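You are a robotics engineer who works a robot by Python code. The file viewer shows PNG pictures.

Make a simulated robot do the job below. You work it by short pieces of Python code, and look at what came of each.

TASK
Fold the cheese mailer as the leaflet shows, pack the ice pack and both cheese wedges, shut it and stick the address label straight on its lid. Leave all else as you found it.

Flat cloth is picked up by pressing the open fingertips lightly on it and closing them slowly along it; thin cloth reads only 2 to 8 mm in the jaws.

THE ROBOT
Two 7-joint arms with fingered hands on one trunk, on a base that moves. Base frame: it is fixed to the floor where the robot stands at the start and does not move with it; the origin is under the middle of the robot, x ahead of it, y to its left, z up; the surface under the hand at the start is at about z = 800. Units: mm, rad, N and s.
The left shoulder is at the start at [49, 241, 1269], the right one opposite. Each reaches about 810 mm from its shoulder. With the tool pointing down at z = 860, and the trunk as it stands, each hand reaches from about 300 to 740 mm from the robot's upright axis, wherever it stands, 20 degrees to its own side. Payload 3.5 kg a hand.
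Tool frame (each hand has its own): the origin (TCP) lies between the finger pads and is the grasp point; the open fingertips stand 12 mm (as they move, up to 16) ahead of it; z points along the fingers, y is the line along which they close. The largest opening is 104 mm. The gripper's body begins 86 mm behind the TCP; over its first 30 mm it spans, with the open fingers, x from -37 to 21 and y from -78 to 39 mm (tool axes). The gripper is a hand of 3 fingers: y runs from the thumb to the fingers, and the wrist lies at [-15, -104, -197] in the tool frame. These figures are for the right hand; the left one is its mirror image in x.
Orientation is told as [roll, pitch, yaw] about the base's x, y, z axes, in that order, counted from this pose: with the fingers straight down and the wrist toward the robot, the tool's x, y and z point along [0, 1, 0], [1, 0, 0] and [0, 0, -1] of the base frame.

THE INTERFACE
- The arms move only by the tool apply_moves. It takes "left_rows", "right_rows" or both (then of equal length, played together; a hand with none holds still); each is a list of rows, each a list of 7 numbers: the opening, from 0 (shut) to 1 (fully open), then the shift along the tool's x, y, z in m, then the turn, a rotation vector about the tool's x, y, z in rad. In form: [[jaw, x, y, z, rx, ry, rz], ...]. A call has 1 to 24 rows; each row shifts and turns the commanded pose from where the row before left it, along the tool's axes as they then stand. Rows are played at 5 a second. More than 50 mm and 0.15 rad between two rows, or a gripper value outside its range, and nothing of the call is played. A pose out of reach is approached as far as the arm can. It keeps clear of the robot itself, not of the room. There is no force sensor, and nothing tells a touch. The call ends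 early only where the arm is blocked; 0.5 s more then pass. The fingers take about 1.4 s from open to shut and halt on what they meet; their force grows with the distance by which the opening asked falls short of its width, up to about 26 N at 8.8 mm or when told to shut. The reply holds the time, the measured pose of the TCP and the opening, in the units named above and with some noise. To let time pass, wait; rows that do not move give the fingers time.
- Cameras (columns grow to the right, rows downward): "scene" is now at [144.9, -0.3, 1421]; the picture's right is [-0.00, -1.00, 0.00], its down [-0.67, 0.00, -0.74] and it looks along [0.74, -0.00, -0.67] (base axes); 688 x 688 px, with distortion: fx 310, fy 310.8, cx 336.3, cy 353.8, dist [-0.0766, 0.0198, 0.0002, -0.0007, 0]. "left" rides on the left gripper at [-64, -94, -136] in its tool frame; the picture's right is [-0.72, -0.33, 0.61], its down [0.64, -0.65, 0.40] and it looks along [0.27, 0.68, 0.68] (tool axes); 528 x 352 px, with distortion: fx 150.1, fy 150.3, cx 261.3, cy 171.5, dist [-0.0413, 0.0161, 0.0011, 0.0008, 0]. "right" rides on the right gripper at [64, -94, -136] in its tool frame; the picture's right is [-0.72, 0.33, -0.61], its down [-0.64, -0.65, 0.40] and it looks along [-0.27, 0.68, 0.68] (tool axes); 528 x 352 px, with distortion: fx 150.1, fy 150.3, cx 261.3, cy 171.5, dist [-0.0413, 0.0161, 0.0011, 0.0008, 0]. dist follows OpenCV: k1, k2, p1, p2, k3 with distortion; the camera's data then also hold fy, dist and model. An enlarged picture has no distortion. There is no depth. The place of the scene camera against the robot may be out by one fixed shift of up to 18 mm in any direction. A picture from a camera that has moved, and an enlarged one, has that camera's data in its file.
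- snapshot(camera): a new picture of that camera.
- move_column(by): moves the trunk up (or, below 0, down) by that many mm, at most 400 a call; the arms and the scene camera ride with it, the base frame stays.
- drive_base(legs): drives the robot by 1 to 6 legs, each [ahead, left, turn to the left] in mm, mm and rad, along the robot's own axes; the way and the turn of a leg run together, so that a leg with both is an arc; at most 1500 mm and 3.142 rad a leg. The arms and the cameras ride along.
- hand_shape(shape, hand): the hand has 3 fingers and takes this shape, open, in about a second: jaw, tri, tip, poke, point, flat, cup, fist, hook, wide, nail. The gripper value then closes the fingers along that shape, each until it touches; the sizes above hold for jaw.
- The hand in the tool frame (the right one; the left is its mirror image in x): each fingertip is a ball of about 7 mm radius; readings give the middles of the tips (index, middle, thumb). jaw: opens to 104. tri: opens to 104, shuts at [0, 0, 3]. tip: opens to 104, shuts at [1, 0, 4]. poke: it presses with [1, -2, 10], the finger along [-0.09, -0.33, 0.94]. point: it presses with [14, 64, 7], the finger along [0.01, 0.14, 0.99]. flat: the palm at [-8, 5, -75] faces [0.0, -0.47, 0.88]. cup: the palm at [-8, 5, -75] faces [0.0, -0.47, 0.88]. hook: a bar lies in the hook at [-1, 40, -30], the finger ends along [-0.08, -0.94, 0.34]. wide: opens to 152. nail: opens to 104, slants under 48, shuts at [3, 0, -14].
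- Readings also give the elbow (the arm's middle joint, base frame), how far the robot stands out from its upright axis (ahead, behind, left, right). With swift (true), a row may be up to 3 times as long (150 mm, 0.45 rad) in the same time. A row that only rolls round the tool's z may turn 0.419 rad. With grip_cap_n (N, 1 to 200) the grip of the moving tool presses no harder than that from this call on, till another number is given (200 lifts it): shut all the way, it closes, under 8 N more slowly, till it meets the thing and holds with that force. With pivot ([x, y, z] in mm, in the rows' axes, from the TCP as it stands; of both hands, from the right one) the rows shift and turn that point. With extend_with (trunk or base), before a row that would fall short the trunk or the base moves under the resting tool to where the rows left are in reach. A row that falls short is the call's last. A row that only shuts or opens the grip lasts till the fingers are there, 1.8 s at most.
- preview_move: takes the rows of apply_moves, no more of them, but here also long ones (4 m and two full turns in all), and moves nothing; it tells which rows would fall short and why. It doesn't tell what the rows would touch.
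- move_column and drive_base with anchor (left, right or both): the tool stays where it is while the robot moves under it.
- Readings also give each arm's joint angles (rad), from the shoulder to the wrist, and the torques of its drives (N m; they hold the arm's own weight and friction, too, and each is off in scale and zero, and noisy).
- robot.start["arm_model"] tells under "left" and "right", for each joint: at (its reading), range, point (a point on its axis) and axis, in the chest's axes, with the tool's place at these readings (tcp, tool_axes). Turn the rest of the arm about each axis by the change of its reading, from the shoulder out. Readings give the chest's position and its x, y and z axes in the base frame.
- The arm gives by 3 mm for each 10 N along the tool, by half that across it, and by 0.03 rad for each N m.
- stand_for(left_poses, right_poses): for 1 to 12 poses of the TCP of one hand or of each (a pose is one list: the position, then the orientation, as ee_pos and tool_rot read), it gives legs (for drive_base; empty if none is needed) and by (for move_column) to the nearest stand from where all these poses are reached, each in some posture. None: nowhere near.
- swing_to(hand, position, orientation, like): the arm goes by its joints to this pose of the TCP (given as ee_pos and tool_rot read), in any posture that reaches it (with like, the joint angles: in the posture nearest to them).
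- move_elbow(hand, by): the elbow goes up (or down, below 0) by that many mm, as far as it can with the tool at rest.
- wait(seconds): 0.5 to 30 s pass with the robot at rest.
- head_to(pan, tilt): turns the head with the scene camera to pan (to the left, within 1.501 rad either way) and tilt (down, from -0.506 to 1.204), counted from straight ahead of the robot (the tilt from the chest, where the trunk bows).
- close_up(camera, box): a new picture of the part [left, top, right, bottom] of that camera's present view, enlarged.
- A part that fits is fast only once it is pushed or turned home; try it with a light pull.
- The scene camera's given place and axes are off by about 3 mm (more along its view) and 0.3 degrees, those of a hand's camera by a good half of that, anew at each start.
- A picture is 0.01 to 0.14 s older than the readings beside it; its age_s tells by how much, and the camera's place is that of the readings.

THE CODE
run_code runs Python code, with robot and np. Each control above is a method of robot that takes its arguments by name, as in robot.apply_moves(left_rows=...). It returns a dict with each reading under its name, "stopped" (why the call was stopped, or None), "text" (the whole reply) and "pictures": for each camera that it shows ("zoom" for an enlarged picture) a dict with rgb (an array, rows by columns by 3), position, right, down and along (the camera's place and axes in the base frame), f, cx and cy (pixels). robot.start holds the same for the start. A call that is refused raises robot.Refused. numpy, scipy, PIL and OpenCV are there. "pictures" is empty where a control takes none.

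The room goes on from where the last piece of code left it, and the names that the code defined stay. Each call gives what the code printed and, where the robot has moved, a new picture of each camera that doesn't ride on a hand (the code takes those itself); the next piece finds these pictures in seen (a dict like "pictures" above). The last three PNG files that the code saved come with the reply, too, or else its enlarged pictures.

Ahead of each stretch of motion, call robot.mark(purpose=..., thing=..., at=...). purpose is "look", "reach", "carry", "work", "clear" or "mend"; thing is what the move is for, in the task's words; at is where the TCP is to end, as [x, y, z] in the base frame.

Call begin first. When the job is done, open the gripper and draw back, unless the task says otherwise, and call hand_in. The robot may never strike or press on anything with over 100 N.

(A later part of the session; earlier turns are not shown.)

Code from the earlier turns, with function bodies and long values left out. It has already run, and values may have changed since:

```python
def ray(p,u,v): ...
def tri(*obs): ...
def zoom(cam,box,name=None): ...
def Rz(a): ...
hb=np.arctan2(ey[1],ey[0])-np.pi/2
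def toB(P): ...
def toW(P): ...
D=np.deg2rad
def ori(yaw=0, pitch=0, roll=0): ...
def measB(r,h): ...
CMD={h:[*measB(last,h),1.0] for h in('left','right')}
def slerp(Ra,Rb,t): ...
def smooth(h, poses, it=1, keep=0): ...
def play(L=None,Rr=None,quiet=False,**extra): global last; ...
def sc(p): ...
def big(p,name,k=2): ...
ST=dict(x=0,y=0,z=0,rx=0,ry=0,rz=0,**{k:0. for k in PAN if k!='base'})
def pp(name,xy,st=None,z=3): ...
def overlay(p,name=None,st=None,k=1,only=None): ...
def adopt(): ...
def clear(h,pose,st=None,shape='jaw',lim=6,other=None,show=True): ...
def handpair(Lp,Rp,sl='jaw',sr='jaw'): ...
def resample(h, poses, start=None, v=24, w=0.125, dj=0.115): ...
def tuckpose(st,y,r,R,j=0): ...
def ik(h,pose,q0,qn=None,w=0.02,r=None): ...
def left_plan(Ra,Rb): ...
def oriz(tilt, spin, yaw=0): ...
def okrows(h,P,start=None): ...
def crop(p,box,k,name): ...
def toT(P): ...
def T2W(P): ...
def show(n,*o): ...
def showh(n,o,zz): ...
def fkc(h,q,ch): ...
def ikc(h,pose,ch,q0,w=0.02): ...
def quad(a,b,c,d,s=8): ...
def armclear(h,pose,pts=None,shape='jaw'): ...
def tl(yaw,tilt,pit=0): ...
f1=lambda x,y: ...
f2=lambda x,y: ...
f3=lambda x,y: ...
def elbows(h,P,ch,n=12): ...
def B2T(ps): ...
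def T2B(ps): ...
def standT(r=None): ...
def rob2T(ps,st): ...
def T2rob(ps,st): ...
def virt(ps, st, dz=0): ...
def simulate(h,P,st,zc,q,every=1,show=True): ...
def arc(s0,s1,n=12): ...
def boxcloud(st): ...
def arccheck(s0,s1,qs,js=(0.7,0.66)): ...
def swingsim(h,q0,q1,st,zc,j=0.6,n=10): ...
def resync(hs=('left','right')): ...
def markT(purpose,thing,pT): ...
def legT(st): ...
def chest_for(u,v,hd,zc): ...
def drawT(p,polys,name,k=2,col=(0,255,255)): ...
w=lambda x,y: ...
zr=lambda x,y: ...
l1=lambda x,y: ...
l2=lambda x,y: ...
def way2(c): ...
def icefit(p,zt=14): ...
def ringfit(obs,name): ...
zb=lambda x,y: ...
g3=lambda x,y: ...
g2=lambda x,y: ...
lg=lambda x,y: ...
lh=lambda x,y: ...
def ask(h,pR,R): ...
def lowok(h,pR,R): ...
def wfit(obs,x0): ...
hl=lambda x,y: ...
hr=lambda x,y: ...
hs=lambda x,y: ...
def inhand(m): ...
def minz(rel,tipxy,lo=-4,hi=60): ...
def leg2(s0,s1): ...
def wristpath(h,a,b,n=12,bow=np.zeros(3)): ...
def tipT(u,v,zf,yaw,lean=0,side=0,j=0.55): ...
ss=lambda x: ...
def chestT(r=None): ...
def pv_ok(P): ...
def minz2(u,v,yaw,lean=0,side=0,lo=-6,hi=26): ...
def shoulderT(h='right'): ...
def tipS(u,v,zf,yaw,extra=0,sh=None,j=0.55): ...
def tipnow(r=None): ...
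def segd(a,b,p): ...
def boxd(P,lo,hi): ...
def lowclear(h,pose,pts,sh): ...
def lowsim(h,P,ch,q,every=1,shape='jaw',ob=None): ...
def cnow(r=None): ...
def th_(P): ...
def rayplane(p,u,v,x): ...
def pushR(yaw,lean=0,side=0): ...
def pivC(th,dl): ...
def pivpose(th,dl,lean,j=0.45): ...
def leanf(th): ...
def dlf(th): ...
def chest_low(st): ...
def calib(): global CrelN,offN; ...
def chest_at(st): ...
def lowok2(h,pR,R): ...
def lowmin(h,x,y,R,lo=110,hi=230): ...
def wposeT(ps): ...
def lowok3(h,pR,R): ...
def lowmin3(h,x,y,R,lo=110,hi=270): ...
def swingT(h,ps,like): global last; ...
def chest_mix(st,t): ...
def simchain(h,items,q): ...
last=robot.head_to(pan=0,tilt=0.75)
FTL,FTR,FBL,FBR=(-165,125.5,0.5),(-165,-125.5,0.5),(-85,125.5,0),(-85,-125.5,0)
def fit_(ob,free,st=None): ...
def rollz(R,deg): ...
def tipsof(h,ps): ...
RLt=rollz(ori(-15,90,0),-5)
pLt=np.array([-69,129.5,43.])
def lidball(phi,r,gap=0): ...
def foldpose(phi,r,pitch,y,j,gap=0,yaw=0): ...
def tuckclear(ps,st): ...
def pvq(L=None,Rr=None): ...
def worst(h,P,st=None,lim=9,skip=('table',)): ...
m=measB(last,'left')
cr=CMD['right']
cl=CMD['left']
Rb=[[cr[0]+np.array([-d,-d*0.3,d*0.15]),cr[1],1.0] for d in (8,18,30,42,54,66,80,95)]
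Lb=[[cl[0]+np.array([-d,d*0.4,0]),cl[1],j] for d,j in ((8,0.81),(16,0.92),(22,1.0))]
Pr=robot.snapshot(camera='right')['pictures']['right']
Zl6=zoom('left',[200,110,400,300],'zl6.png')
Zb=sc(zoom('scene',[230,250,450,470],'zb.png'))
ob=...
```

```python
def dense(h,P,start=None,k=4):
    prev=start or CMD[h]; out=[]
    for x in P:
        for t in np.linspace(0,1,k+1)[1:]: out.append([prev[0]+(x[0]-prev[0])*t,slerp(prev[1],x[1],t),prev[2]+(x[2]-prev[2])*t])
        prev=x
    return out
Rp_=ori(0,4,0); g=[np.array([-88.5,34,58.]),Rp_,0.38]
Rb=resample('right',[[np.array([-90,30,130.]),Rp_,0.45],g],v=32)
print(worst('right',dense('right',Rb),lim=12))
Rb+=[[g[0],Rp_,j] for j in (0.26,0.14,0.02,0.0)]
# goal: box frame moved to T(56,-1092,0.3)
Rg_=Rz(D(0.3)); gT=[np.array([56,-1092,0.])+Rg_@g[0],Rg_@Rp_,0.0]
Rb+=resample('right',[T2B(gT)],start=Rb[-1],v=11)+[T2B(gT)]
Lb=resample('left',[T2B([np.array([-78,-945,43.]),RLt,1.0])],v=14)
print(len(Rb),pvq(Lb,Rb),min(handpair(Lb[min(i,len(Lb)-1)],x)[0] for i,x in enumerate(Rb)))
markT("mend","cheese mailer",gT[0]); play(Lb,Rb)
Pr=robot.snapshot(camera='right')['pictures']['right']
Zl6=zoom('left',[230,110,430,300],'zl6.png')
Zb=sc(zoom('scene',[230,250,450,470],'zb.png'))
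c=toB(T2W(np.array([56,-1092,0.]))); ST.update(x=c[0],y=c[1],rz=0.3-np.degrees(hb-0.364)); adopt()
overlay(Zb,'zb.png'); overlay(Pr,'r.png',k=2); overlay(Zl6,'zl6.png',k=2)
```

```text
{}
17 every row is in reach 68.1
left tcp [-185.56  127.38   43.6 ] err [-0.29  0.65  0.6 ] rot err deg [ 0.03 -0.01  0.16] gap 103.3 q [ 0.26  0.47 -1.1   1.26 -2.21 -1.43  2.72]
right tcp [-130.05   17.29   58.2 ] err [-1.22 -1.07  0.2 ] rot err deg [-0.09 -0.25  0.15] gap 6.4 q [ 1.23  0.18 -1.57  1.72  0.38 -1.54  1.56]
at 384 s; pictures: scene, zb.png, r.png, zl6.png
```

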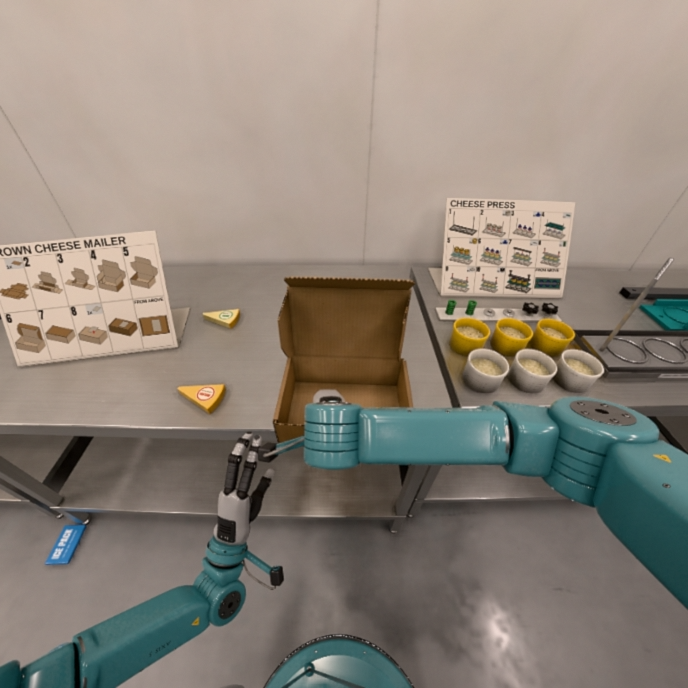

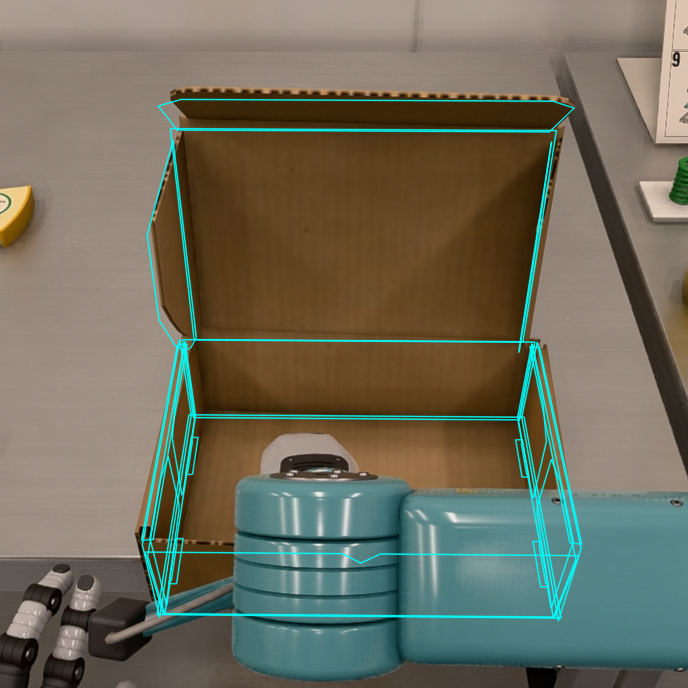

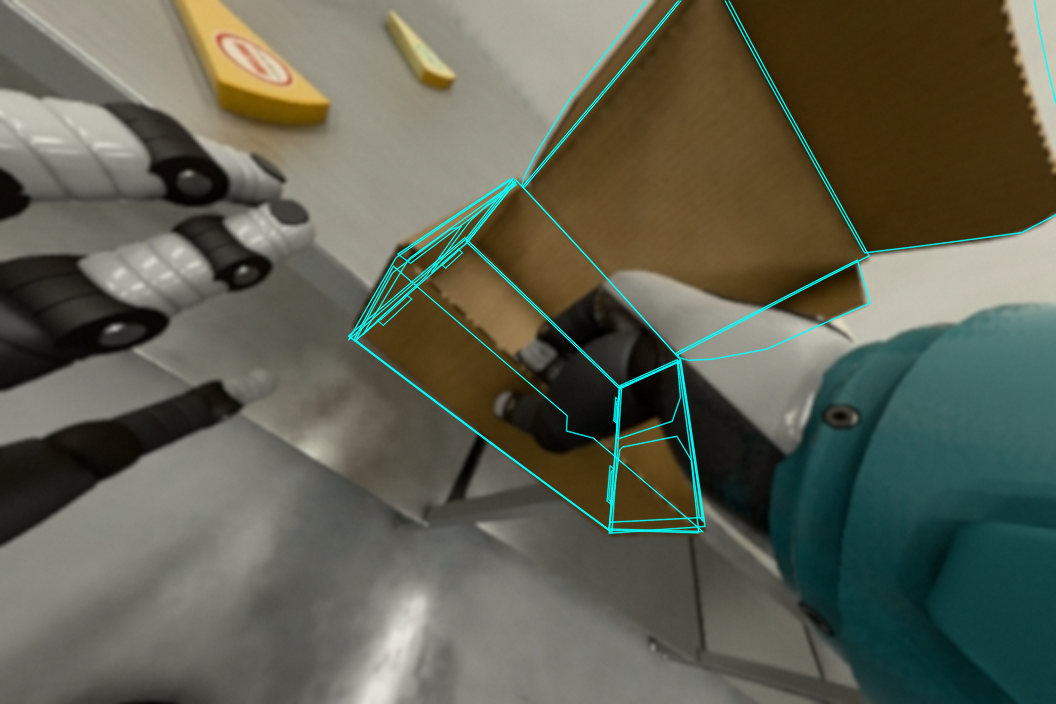

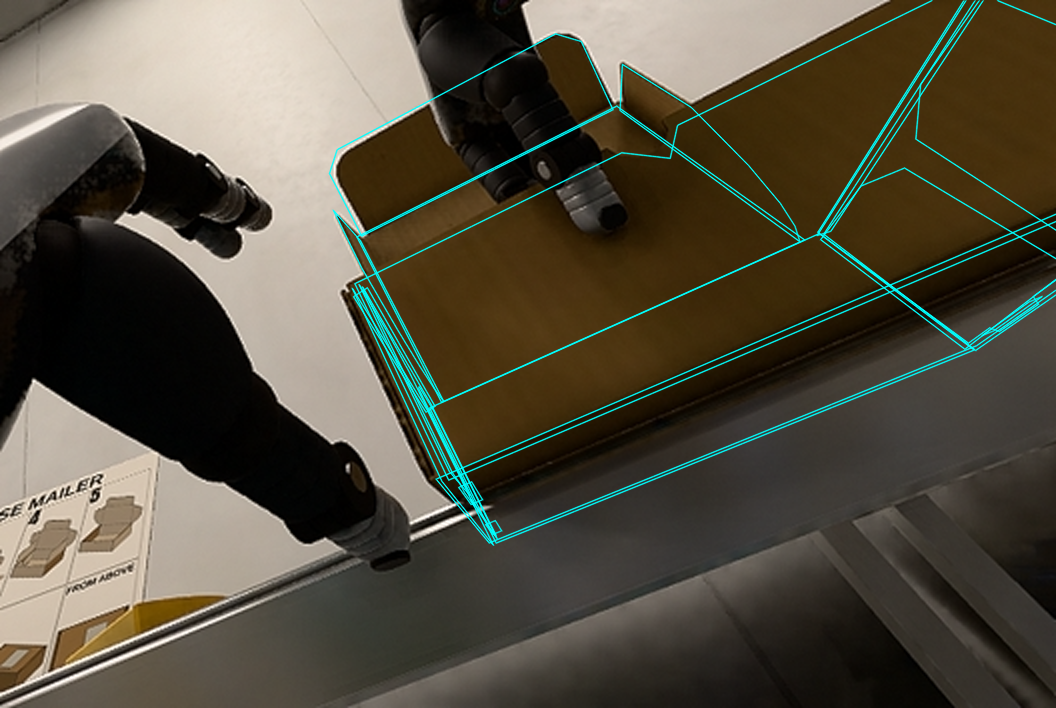

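```python
ob=[((Zb,141,539),'front',FTL),((Zb,202,331),'lid',(167,117,3)),((Zb,528,341),'lid',(167,-117,3)),((Zb,181,119),'lid',(331,117,1.5)),((Zb,562,126),'lid',(331,-117,1.5)),
    ((Zl6,351/2,283/2),'front',FTL),((Zl6,438/2,481/2),'front',FBL),((Zl6,366/2,234/2),'lid',(331,117,1.5)),((Zl6,619/2,106/2),'lid',(331,-117,1.5)),
    ((Pr,198.5,126),'front',FTL),((Pr,176,168),'front',FBL),((Pr,306,266),'front',FBR),((Pr,351,265),'front',FTR),((Pr,434,128),'lid',(331,-117,1.5)),
    ((Zl6,336/2,168/2),'tuck',(395,111,1.5)),((Zb,174,91),'tuck',(403,104,1.5))]
fit_(ob,['x','y','rz','lid','tuck','front']); adopt(); print('box at',toT(toW(np.zeros(3))),np.degrees(hb-0.364))
ST2=dict(ST); fit_([o for o in ob if o[0][0] is Zl6][:4],['x','y','z'],ST2)
print('edge in B',[np.round(toB(T2W(np.array(p,float))),1) for p in [(13.5,-960,0),(15.6,-1220,0)]])
print(CMD['left'][0],CMD['right'][0])
```

```text
{'x': 3.0, 'y': -1.5, 'rz': -1.5, 'lid': -4.5, 'tuck': 51.5, 'front': 87.2} res [2.76 2.25 0.5  2.13 1.73 4.02 2.97 4.93 1.72 2.63 2.4  4.99 0.63 1.53 3.19 1.89]
box at [   59.01 -1093.46     0.  ] -1.2394706985287998
{'x': 0.4, 'y': -0.1, 'z': 2.4} res [2.25 2.78 4.25 2.51]
edge in B [array([-48.4, 132.4,   0. ]), array([ -40.7, -127.5,    0. ])]
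[-140.19  145.46   43.  ] [-92.42  33.    58.  ]
at 384 s; pictures: none, as the robot has not moved
```

```python
def planeB(p,u,v,axis,val):
    o,d=ray(p,u,v); a=toB(o); b=toB(o+d*100)-a; return a+(val-a[axis])/b[axis]*b
print(planeB(Zl6,341/2,291/2,0,-86),planeB(Zl6,430/2,480/2,0,-86),planeB(Zl6,351/2,283/2,0,-89))
print(toB(tri((Zl6,341/2,291/2),(Zb,136,531))[0]),toB(tri((Zl6,341/2,291/2),(Pr,197.5,123))[0]))
Lb=resample('left',[[pLt-RLt[:,2]*35+[0,0,1],RLt,1.0],[pLt+[1,-1,1],RLt,1.0]],v=16)
print(worst('left',dense('left',Lb),lim=8),handpair(Lb[-1],CMD['right']),pvq(Lb))
markT("mend","cheese mailer",B2T(Lb[-1])[0]); play(Lb,None)
Pr=robot.snapshot(camera='right')['pictures']['right']; big(Pr,'r.png',2)
Zl7=zoom('left',[230,130,350,260],'zl6.png'); big(Zl7,'zl6.png',2)
Zb=sc(zoom('scene',[245,385,325,465],'zb.png'))
```

```text
[-86.   131.92  87.36] [-86.   130.42   4.41] [-89.   126.21  86.74]
[-86.41 131.18  86.92] [-89.74 130.63  84.72]
{'ttip-base': 7.5, 'thumb-base': 2.1, 'thumb-front': 3.5, 'thumb-sideL': 3.0, 'thumb-feL': 5.5, 'index-sideL': 6.6, 'index-topL': 6.7, 'index-front': 7.5} (np.float64(68.7), np.str_('itip'), np.str_('index')) every row is in reach
left tcp [-68.03 128.51  44.4 ] err [-0.03  0.01  0.4 ] rot err deg [ 0.05 -0.14 -0.26] gap 103.3 q [ 0.44  0.33 -1.11  1.   -2.19 -1.38  2.84]
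right tcp [-93.86  32.51  58.  ] err [-1.44 -0.5   0.  ] rot err deg [ 0.   -0.13  0.39] gap 6.4 q [ 1.23  0.18 -1.57  1.72  0.38 -1.54  1.56]
at 386 s; pictures: scene, r.png, zl6.png, zb.png
```

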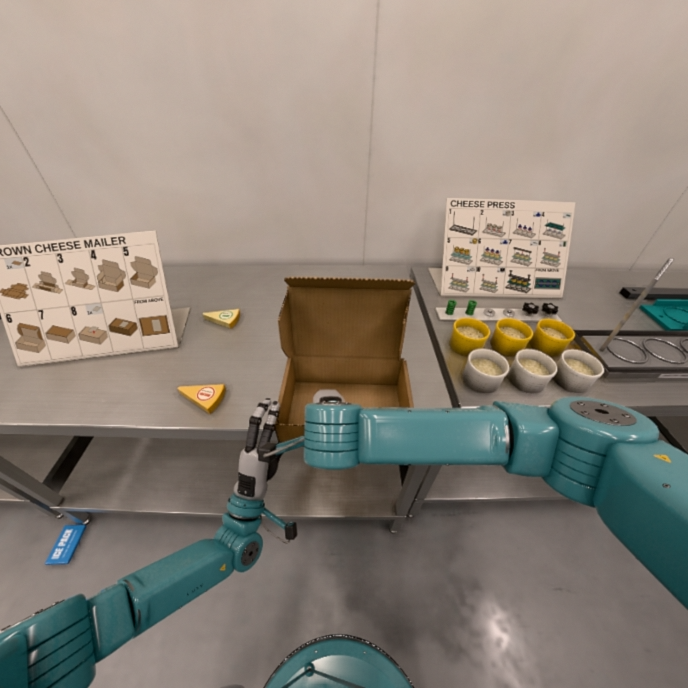

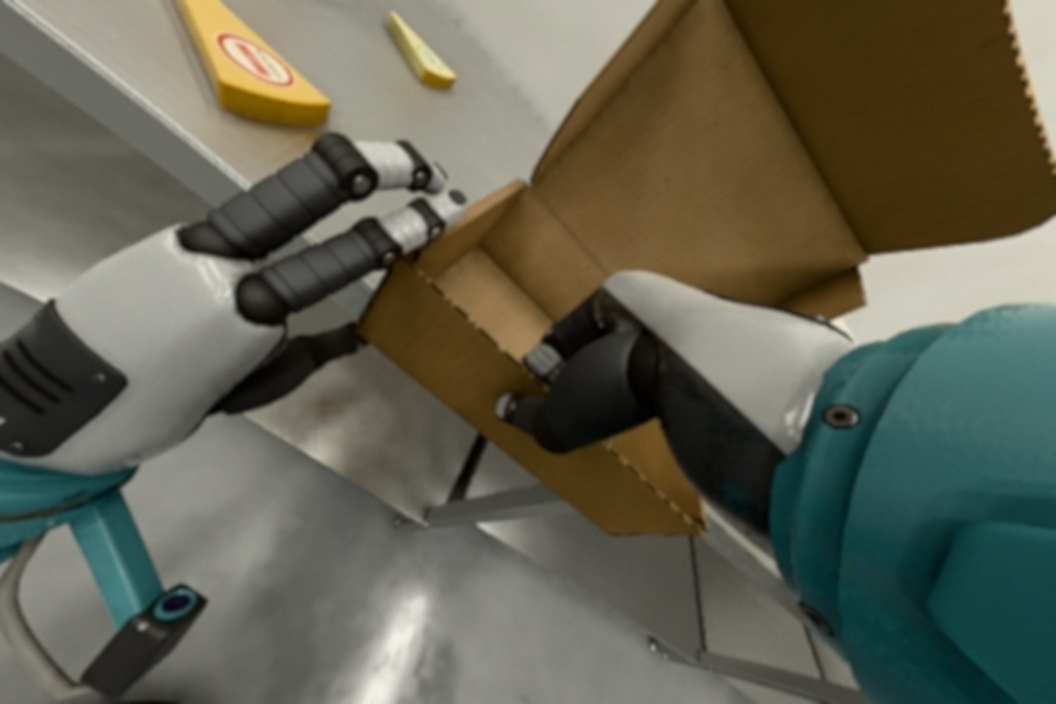

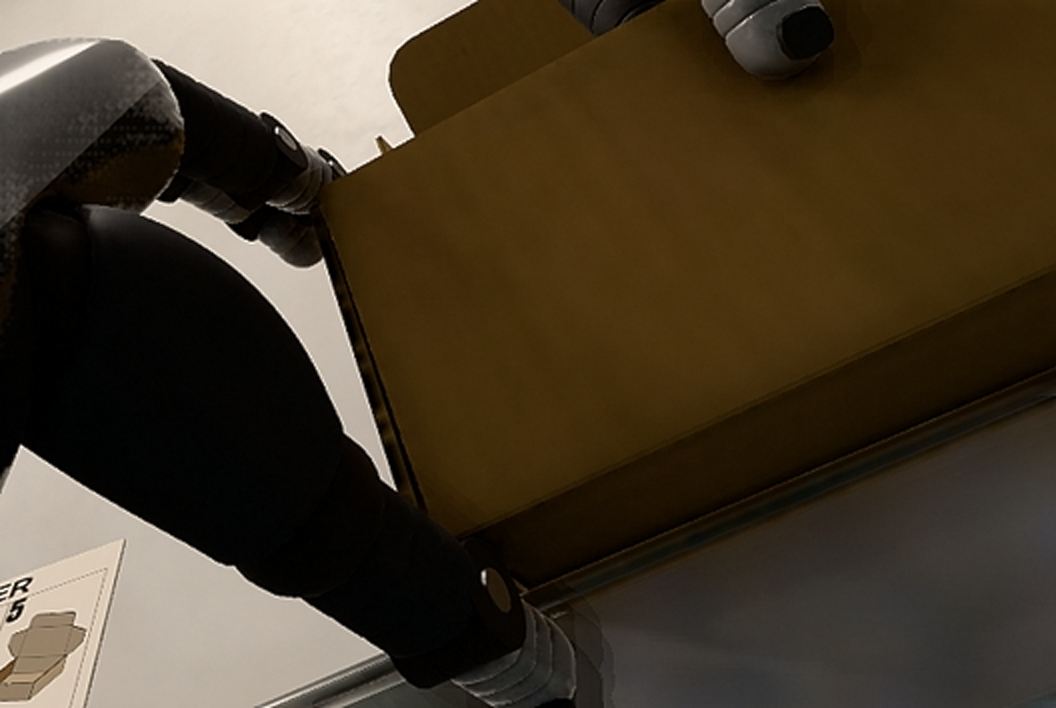

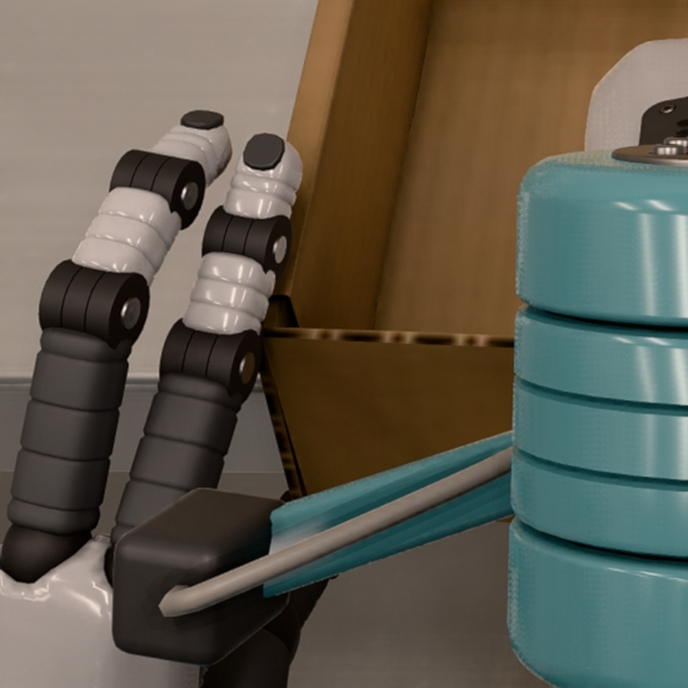

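```python
pL=CMD['left'][0]+np.array([0,-1,0.])
markT("mend","cheese mailer",B2T([pL,RLt,0])[0]); play([[pL,RLt,j] for j in (0.88,0.77,0.70)],None)
print(last['left_fingertips'],last['left_finger_gap'])
Zb=sc(zoom('scene',[245,385,325,465],'zb.png'))
Zl7=zoom('left',[230,130,350,260],'zl6.png'); big(Zl7,'zl6.png',2)
```

```text
left tcp [-67.69 128.28  44.6 ] err [0.31 0.78 0.6 ] rot err deg [-0.08 -0.2   0.03] gap 80.1 q [ 0.44  0.33 -1.11  1.   -2.19 -1.38  2.84]
right tcp [-93.02  33.37  59.6 ] err [-0.6   0.37  1.6 ] rot err deg [-0.11 -0.3   0.26] gap 6.4 q [ 1.23  0.18 -1.57  1.72  0.38 -1.55  1.56]
[[-6.2, 48.1, 3.6], [11.0, 35.9, 3.4], [0.2, -47.0, 4.0]] 80.1
at 389 s; pictures: scene, zb.png, zl6.png
```

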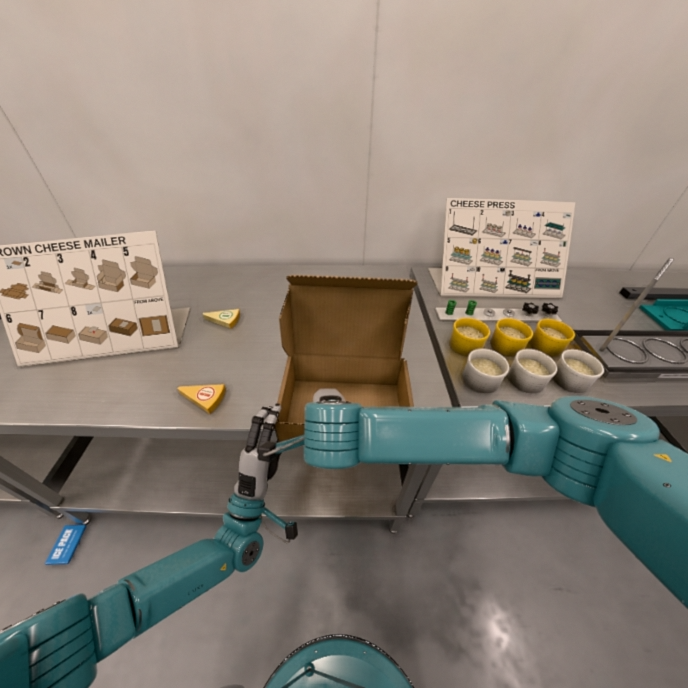

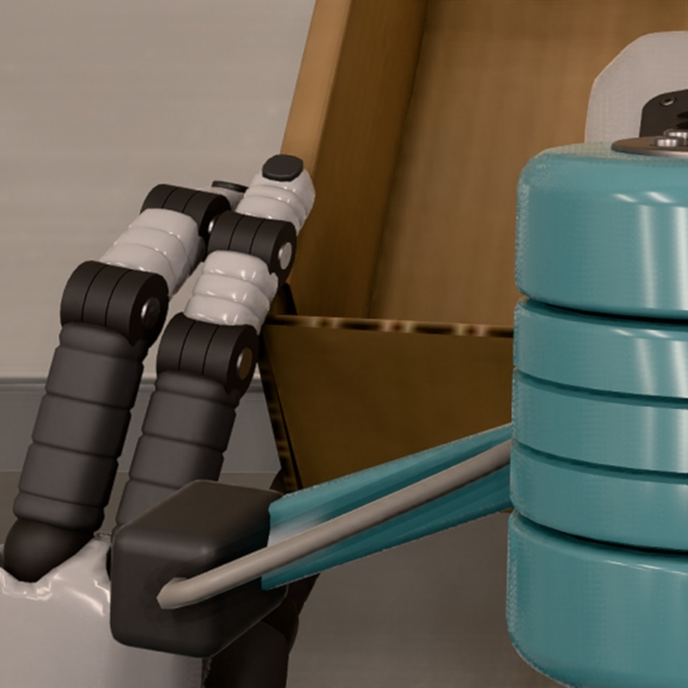

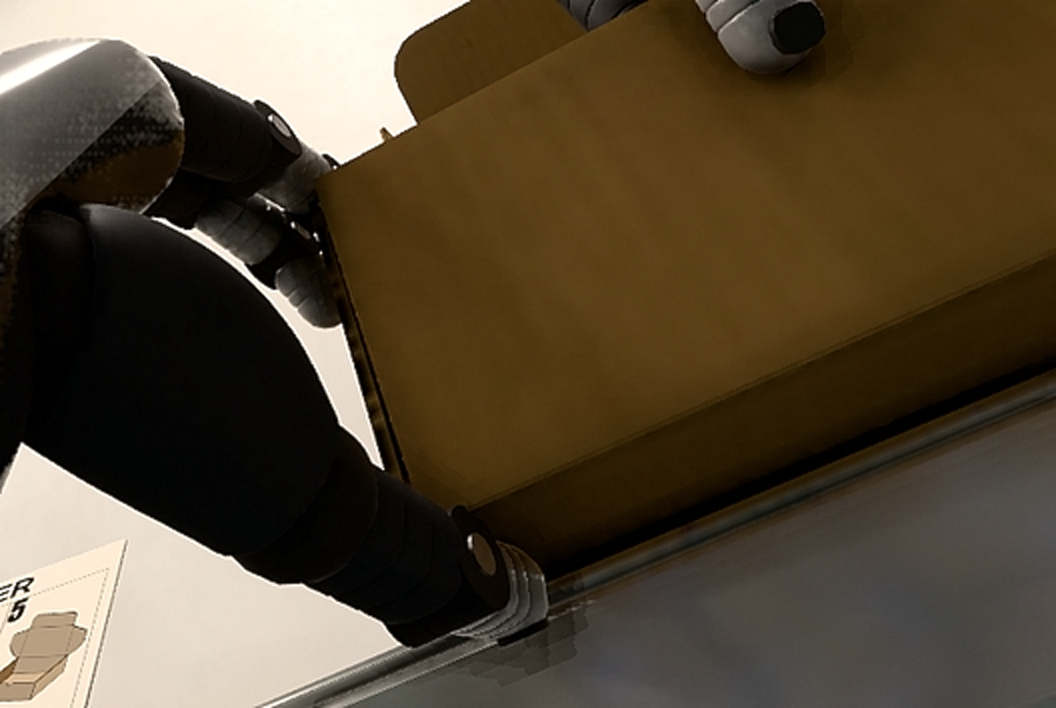

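```python
pre=foldpose(ST['lid'],154,0,50,1.0,gap=11); print(pre[0])
cr=CMD['right']; op=[[cr[0],cr[1],j] for j in (0.12,0.24,0.36)]
best=None
for ym,zt,pt in ((0,330,20),(-20,335,15),(-40,340,15),(0,322,28),(-30,325,25)):
    way=[[np.array([-92,25,130.]),ori(0,8,0),0.42],[np.array([-85,ym,zt-10]),ori(0,pt,0),0.6],[np.array([-20,ym,zt+3]),ori(0,pt,0),0.9],[np.array([pre[0][0]+3,30,zt+3]),ori(0,8,0),1.0],[pre[0]+[0,0,45],pre[1],1.0],pre]
    Rb=op+resample('right',smooth('right',way,it=1),start=op[-1],v=30)
    o=worst('right',dense('right',Rb[5:-2],start=Rb[4]),lim=25); t=pvq(None,Rb)
    print(ym,zt,pt,len(Rb),o,t[:70])
    if best is None and 'every' in t and min(v for k,v in o.items() if 'tip' in k)>=11: best=Rb
```

```text
[ 61.67  52.5  238.49]
0 330 20 19 {} every row is in reach
Traceback (most recent call last):
  File "code306", line 10, in <module>
    if best is None and 'every' in t and min(v for k,v in o.items() if 'tip' in k)>=11: best=Rb
                                         ~~~^^^^^^^^^^^^^^^^^^^^^^^^^^^^^^^^^^^^^^
ValueError: min() iterable argument is empty
at 389 s; pictures: scene
```

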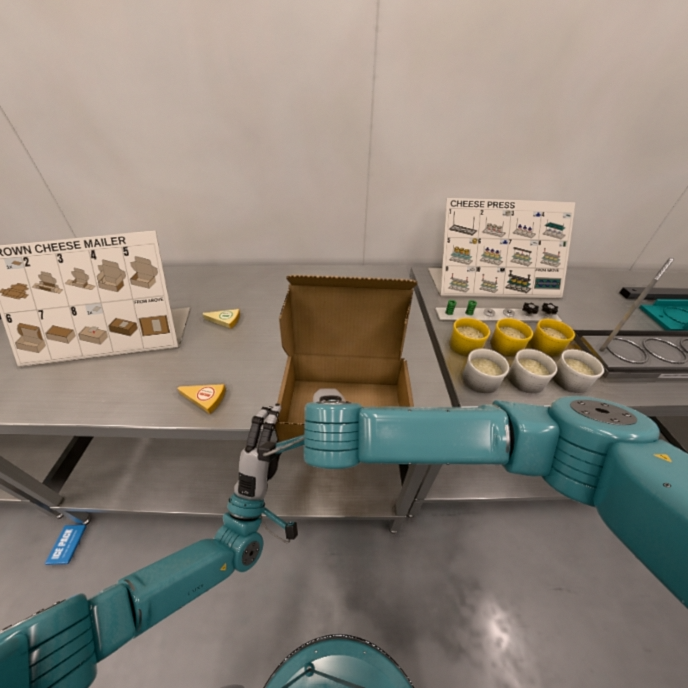

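```python
print(worst('right',dense('right',Rb[-2:],start=Rb[-3]),lim=25))
Lb=[[pL+np.array([0,0,-2.5]),RLt,0.70]]
markT("mend","cheese mailer",B2T(pre)[0]); play(Lb,Rb)
print(last['left_fingertips'],last['left_finger_gap'])
Pr=robot.snapshot(camera='right')['pictures']['right']; overlay(Pr,'r.png',k=2)
Zb=sc(zoom('scene',[230,250,450,470],'zb.png')); overlay(Zb,'zb.png')
```

```text
{'mtip-lid': 10.4, 'itip-lid': 10.4, 'mtip-tuck': 10.7, 'itip-tuck': 10.8, 'index-lid': 6.3, 'middle-lid': 10.1, 'index-tuck': 6.4, 'middle-tuck': 10.5, 'thumb-tuck': 2.8}
left tcp [-68.51 128.36  40.2 ] err [-0.51  0.86 -1.3 ] rot err deg [-0.29 -0.11 -0.02] gap 82.0 q [ 0.43  0.31 -1.09  0.98 -2.21 -1.38  2.86]
right tcp [ 58.75  52.64 237.2 ] err [-2.92  0.14 -1.29] rot err deg [-0.06 -0.    0.21] gap 103.9 q [ 1.71 -0.07 -1.46  0.95  0.95 -1.35  1.08]
[[-7.2, 48.4, 3.0], [10.6, 34.7, 4.1], [0.0, -48.0, 4.3]] 82.0
at 394 s; pictures: scene, r.png, zb.png
```

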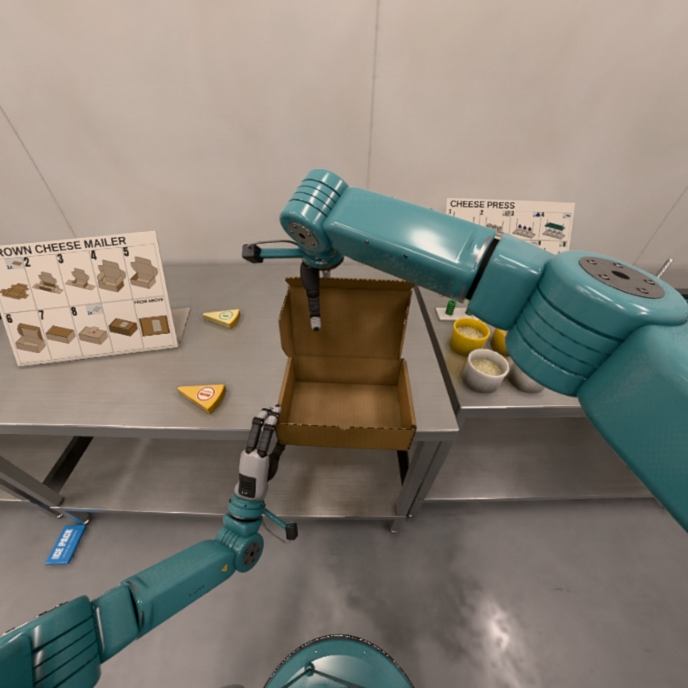

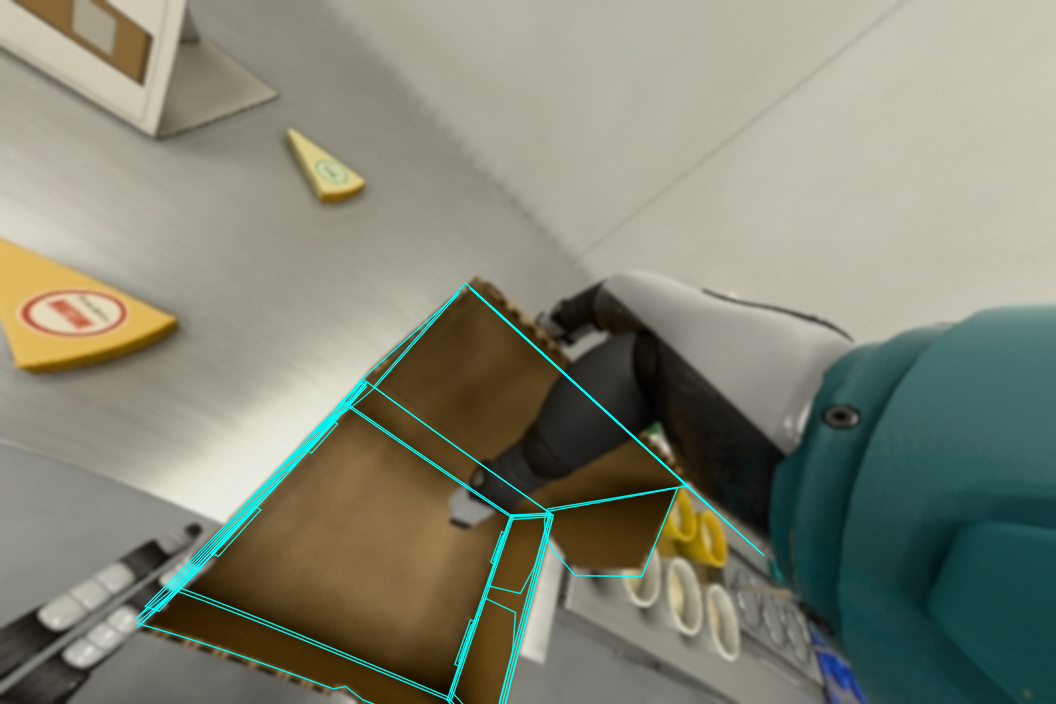

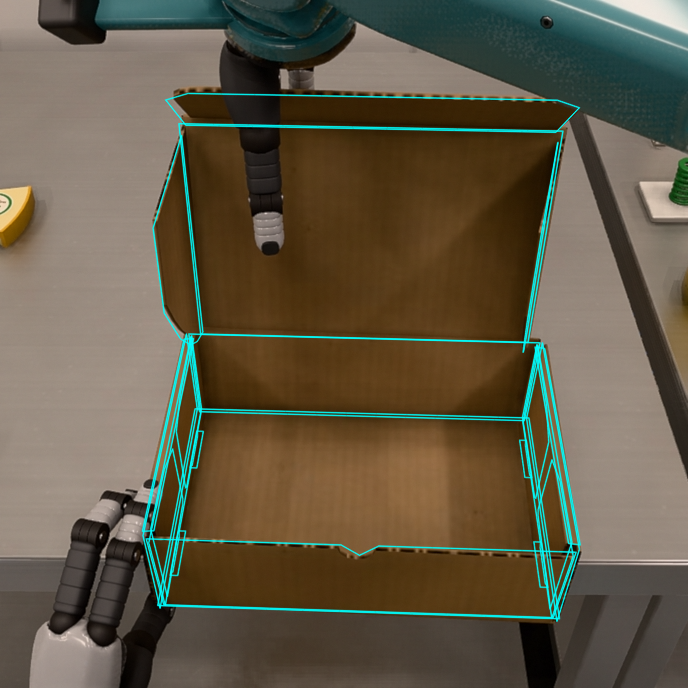

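```python
def FPz(p): return foldpose(p,np.interp(p,[-5,30,86.5],[154,146,126]),np.interp(p,[-5,40,86.5],[0,3,12]),50,1.0)
Rb=[FPz(p) for p in (-3,4,12,20,28,37,46,55)]
print(pvq(None,Rb)); markT("mend","cheese mailer",B2T(Rb[-1])[0]); play(None,Rb)
print(last['left_fingertips'],last['left_finger_gap']); ST['lid']=55
Pr=robot.snapshot(camera='right')['pictures']['right']; overlay(Pr,'r.png',k=2)
Zb=sc(zoom('scene',[230,270,450,490],'zb.png')); overlay(Zb,'zb2.png')
```

```text
every row is in reach
left tcp [-68.46 127.91  39.7 ] err [-0.46  0.41 -1.8 ] rot err deg [ 0.47 -0.13 -0.09] gap 81.4 q [ 0.43  0.32 -1.09  0.97 -2.22 -1.38  2.85]
right tcp [-80.53  53.23 171.2 ] err [-1.94  0.73  2.71] rot err deg [ 0.   -0.69  0.32] gap 95.6 q [ 1.59  0.11 -1.62  1.75  0.7  -1.61  1.68]
[[-7.4, 46.6, 3.6], [10.6, 34.7, 4.1], [2.6, -48.7, 4.2]] 81.4
at 397 s; pictures: scene, r.png, zb.png, zb2.png
```

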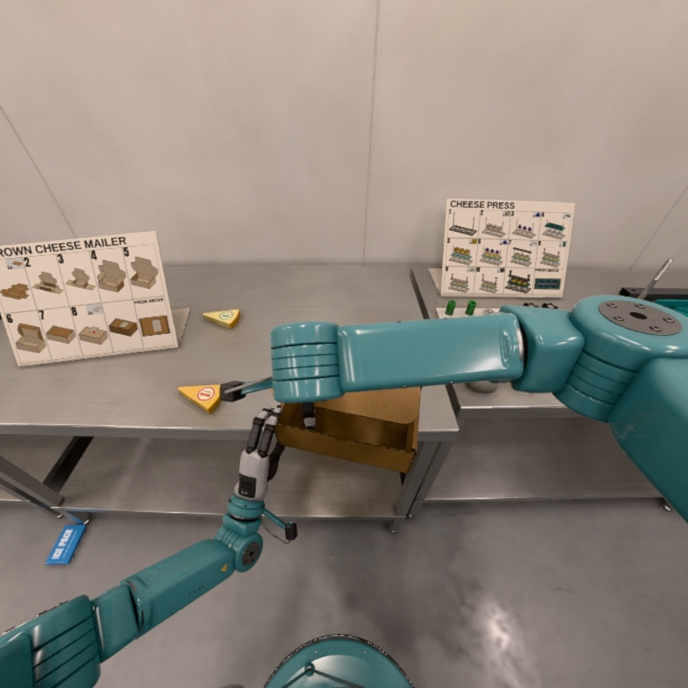

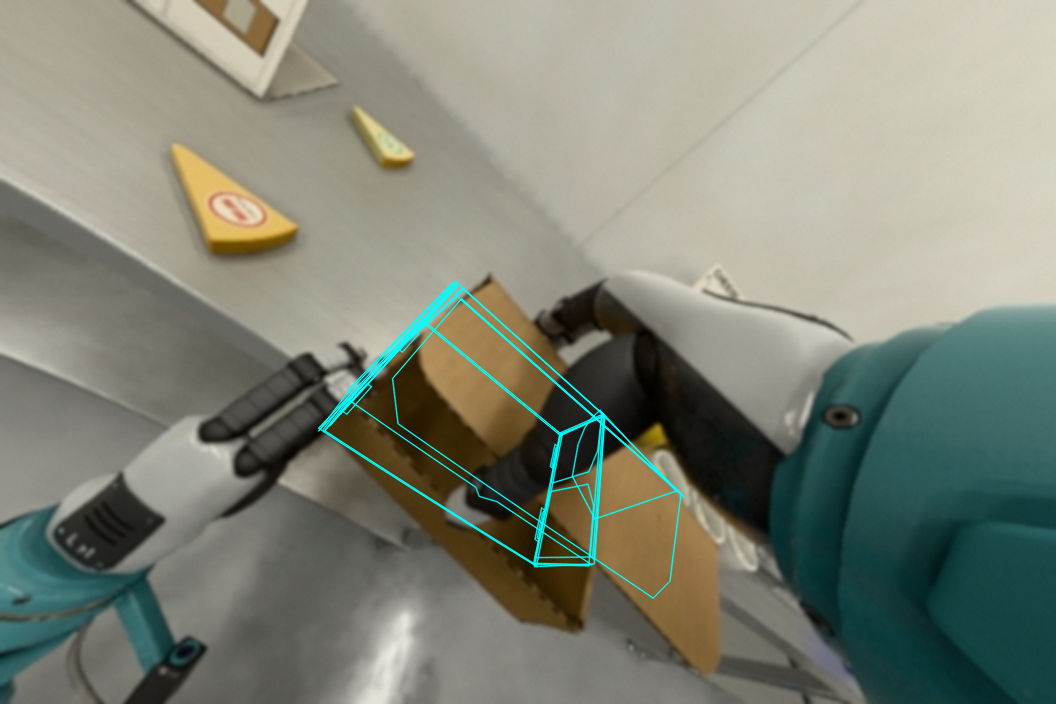

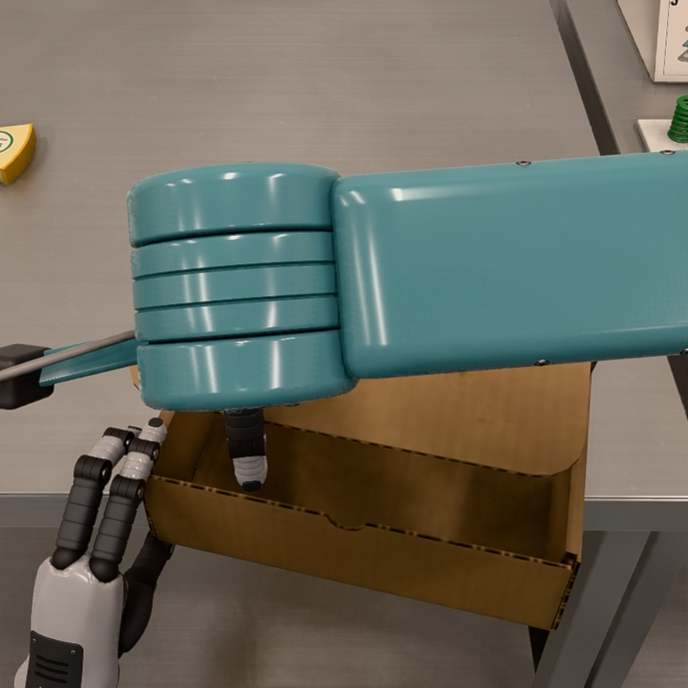

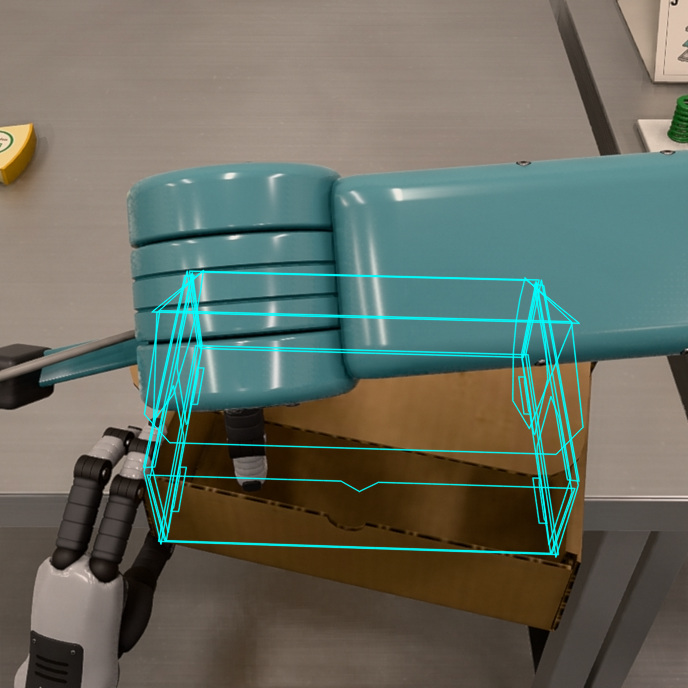

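```python
print(last['right_fingertips'])
Zq=zoom('right',[150,110,290,230],'zq.png'); big(Zq,'zq.png',2)
Pl=robot.snapshot(camera='left')['pictures']['left']; big(Pl,'l.png',2)
Zw_=sc(zoom('scene',[245,370,325,450],'zw.png'))
```

```text
[[7.3, 60.6, 1.4], [-11.0, 59.7, 3.2], [2.0, -61.2, 1.4]]
at 400 s; pictures: zq.png, l.png, zw.png
```

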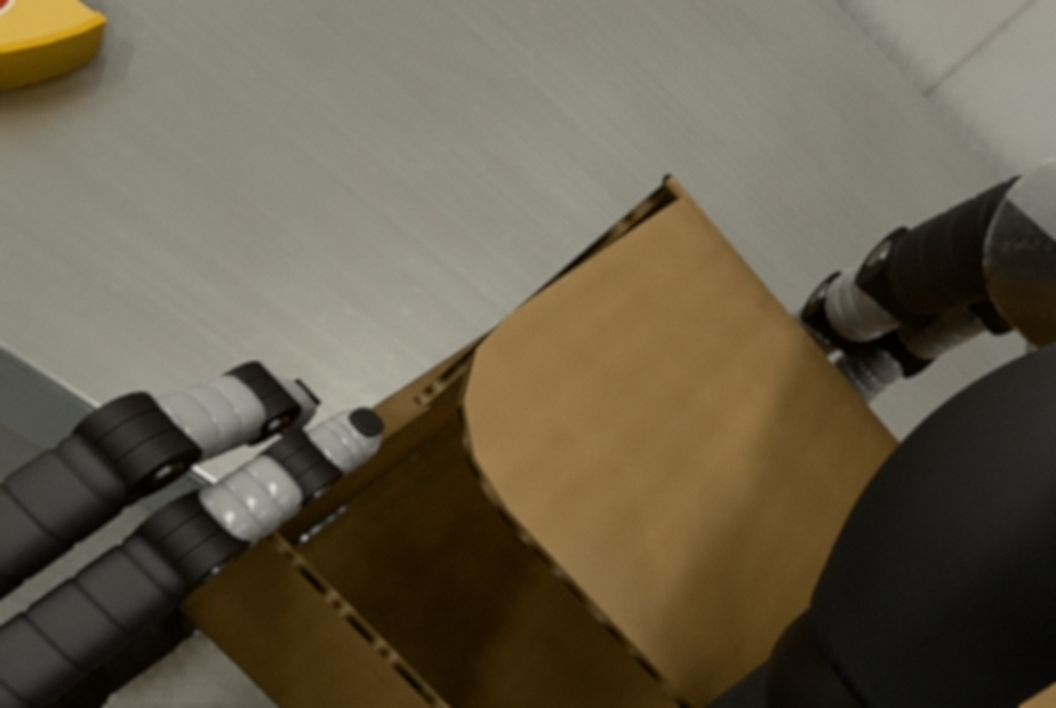

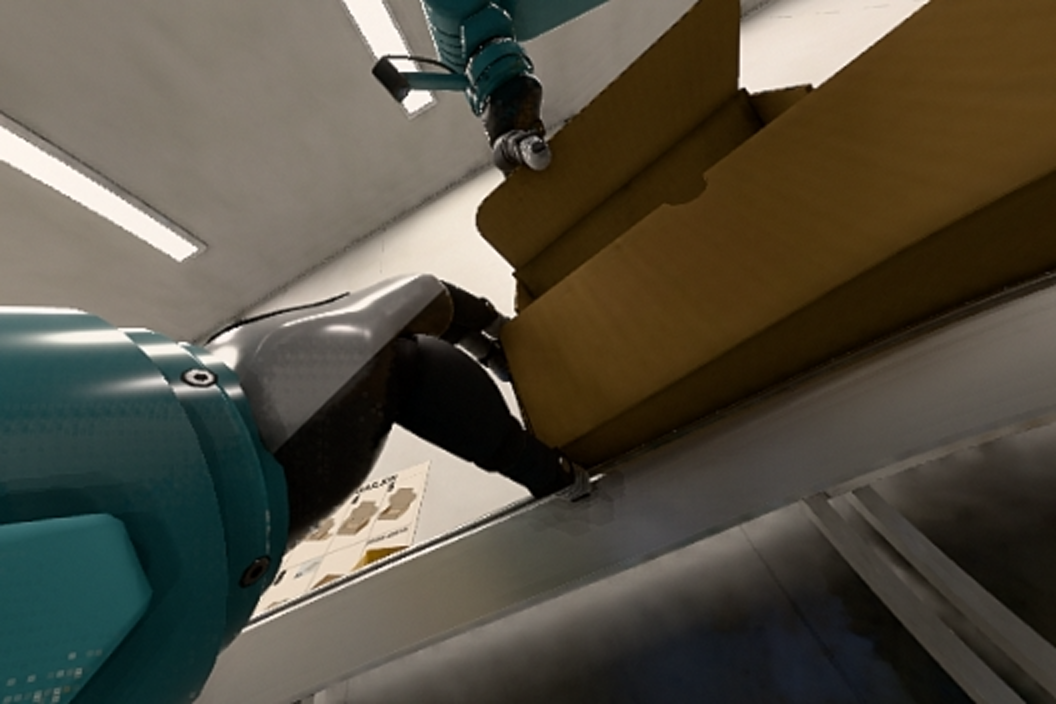

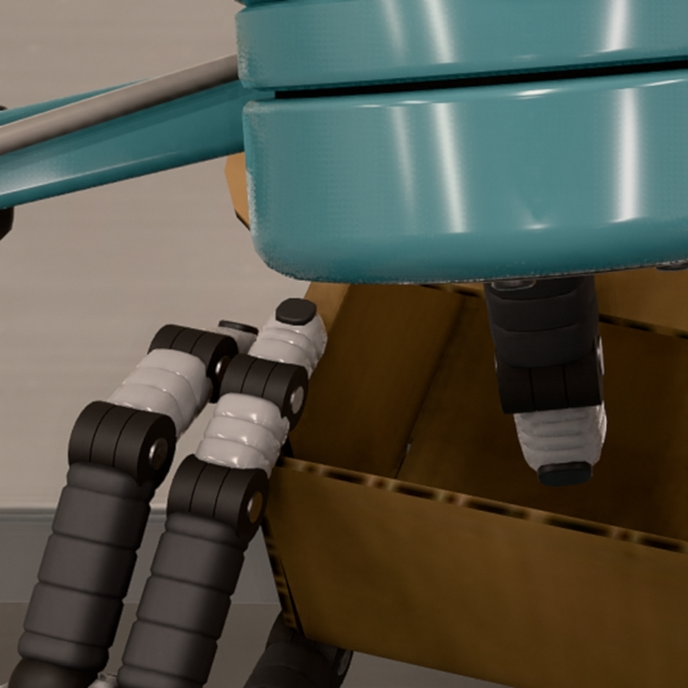

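```python
ST.update(x=-25,y=-10,rz=-11,lid=48)
ob=[((Zb,153,480),'front',FTL),((Zb,574,565),'front',FTR),((Zb,555,630),'front',FBR),((Zw_,280,458),'front',FTL),((Zw_,303,640),'front',FBL),
    ((Pr,290.5,315.5),'front',FTR),((Pr,260.5,311),'front',FBR),((Zq,139,269),'front',FTL),((Zq,335,89),'lid',(331,117,1.5)),
    ((Pl,371.5,45),'lid',(331,-117,1.5)),((Pl,258,136),'lid',(331,117,1.5)),((Pl,252.5,162.5),'front',FTL),
    ((Zq,232,201),'tuck',(403,106,1.5)),((Pr,356,336),'tuck',(403,-106,1.5)),((Zb,570,469),'tuck',(403,-106,1.5))]
fit_(ob,['x','y','z','rx','ry','rz','lid','tuck'])
overlay(Zq,'zq.png',k=2); overlay(Zb,'zb2.png')
m=measB(last,'right'); clear('right',[m[0],m[1],1.0],lim=20)
print(pp('wingL',(300,190,1.5)),pp('topL',(-30,213.5,0)))
```

```text
{'x': -24.6, 'y': -15.3, 'z': 3.9, 'rx': -0.1, 'ry': -0.9, 'rz': -11.1, 'lid': 48.1, 'tuck': 49.1} res [5.15 3.33 2.72 2.86 3.99 3.84 1.65 6.4  3.2  3.27 2.46 3.59 3.15 3.08 2.93]
{'mtip-lid': -7.0, 'itip-lid': -7.0, 'index-lid': -6.2, 'middle-lid': -3.6, 'thumb-tuck': 0.2, 'index-tuck': 5.3, 'middle-tuck': 19.6}
[-61.54 119.23 123.69] [-30.96 114.32  87.68]
at 400 s; pictures: zq.png, zb2.png
```

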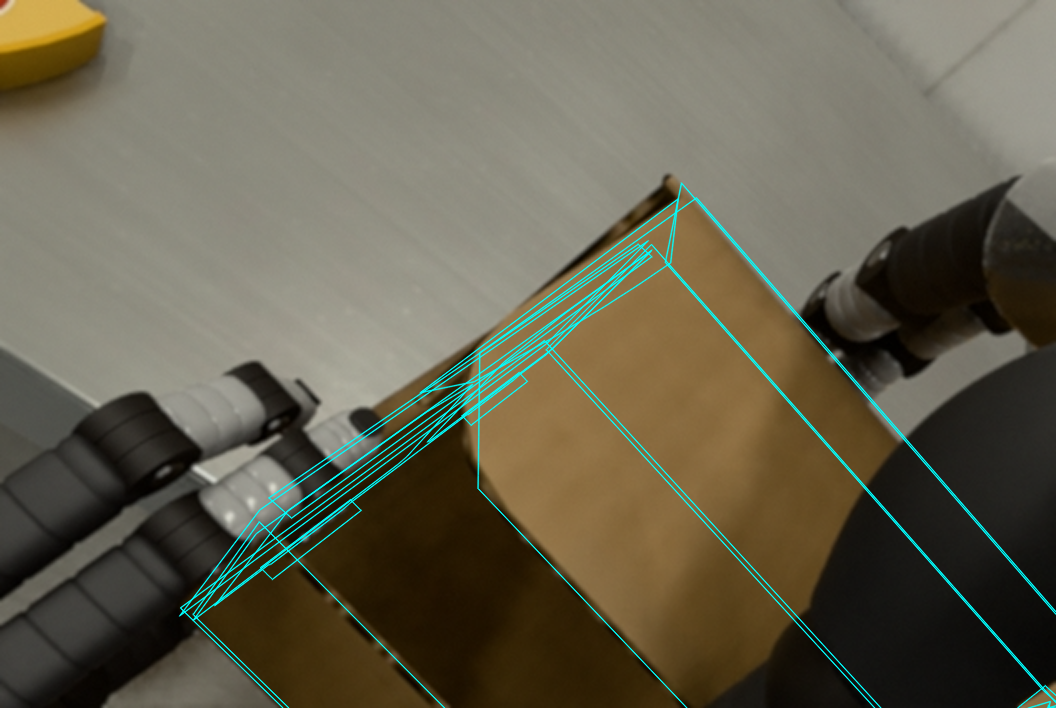

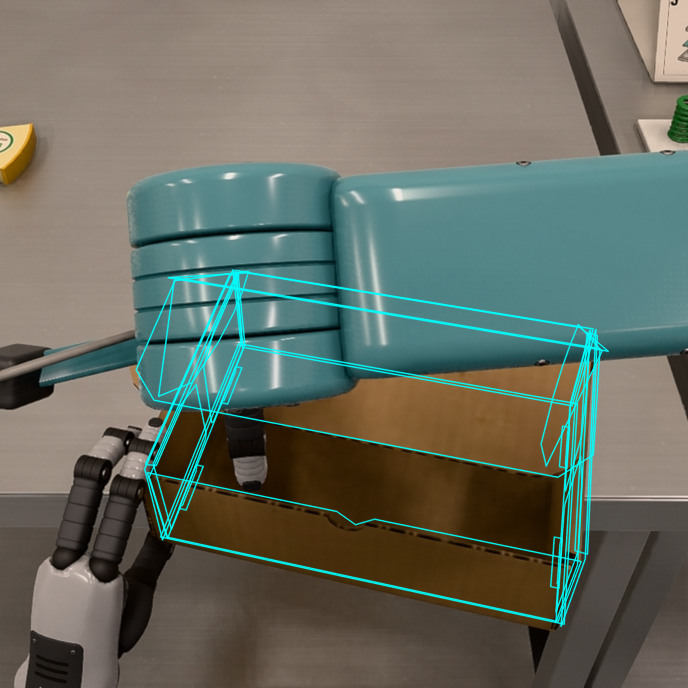

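```python
Zq2=zoom('right',[190,160,240,200],'zq.png'); big(Zq2,'zq.png',2)
Zl7=zoom('left',[235,125,285,175],'zl6.png'); big(Zl7,'zl6.png',2)
Zr8=zoom('right',[250,250,380,350],'zr.png'); big(Zr8,'zr.png',2)
print(last['right_joint torques'],last['left_joint torques'])
```

```text
[11.19, -0.4, 3.38, 0.62, 0.16, -0.33, -0.05] [7.98, 0.82, 2.86, 3.75, 0.09, -1.16, 0.13]
at 403 s; pictures: zq.png, zl6.png, zr.png
```

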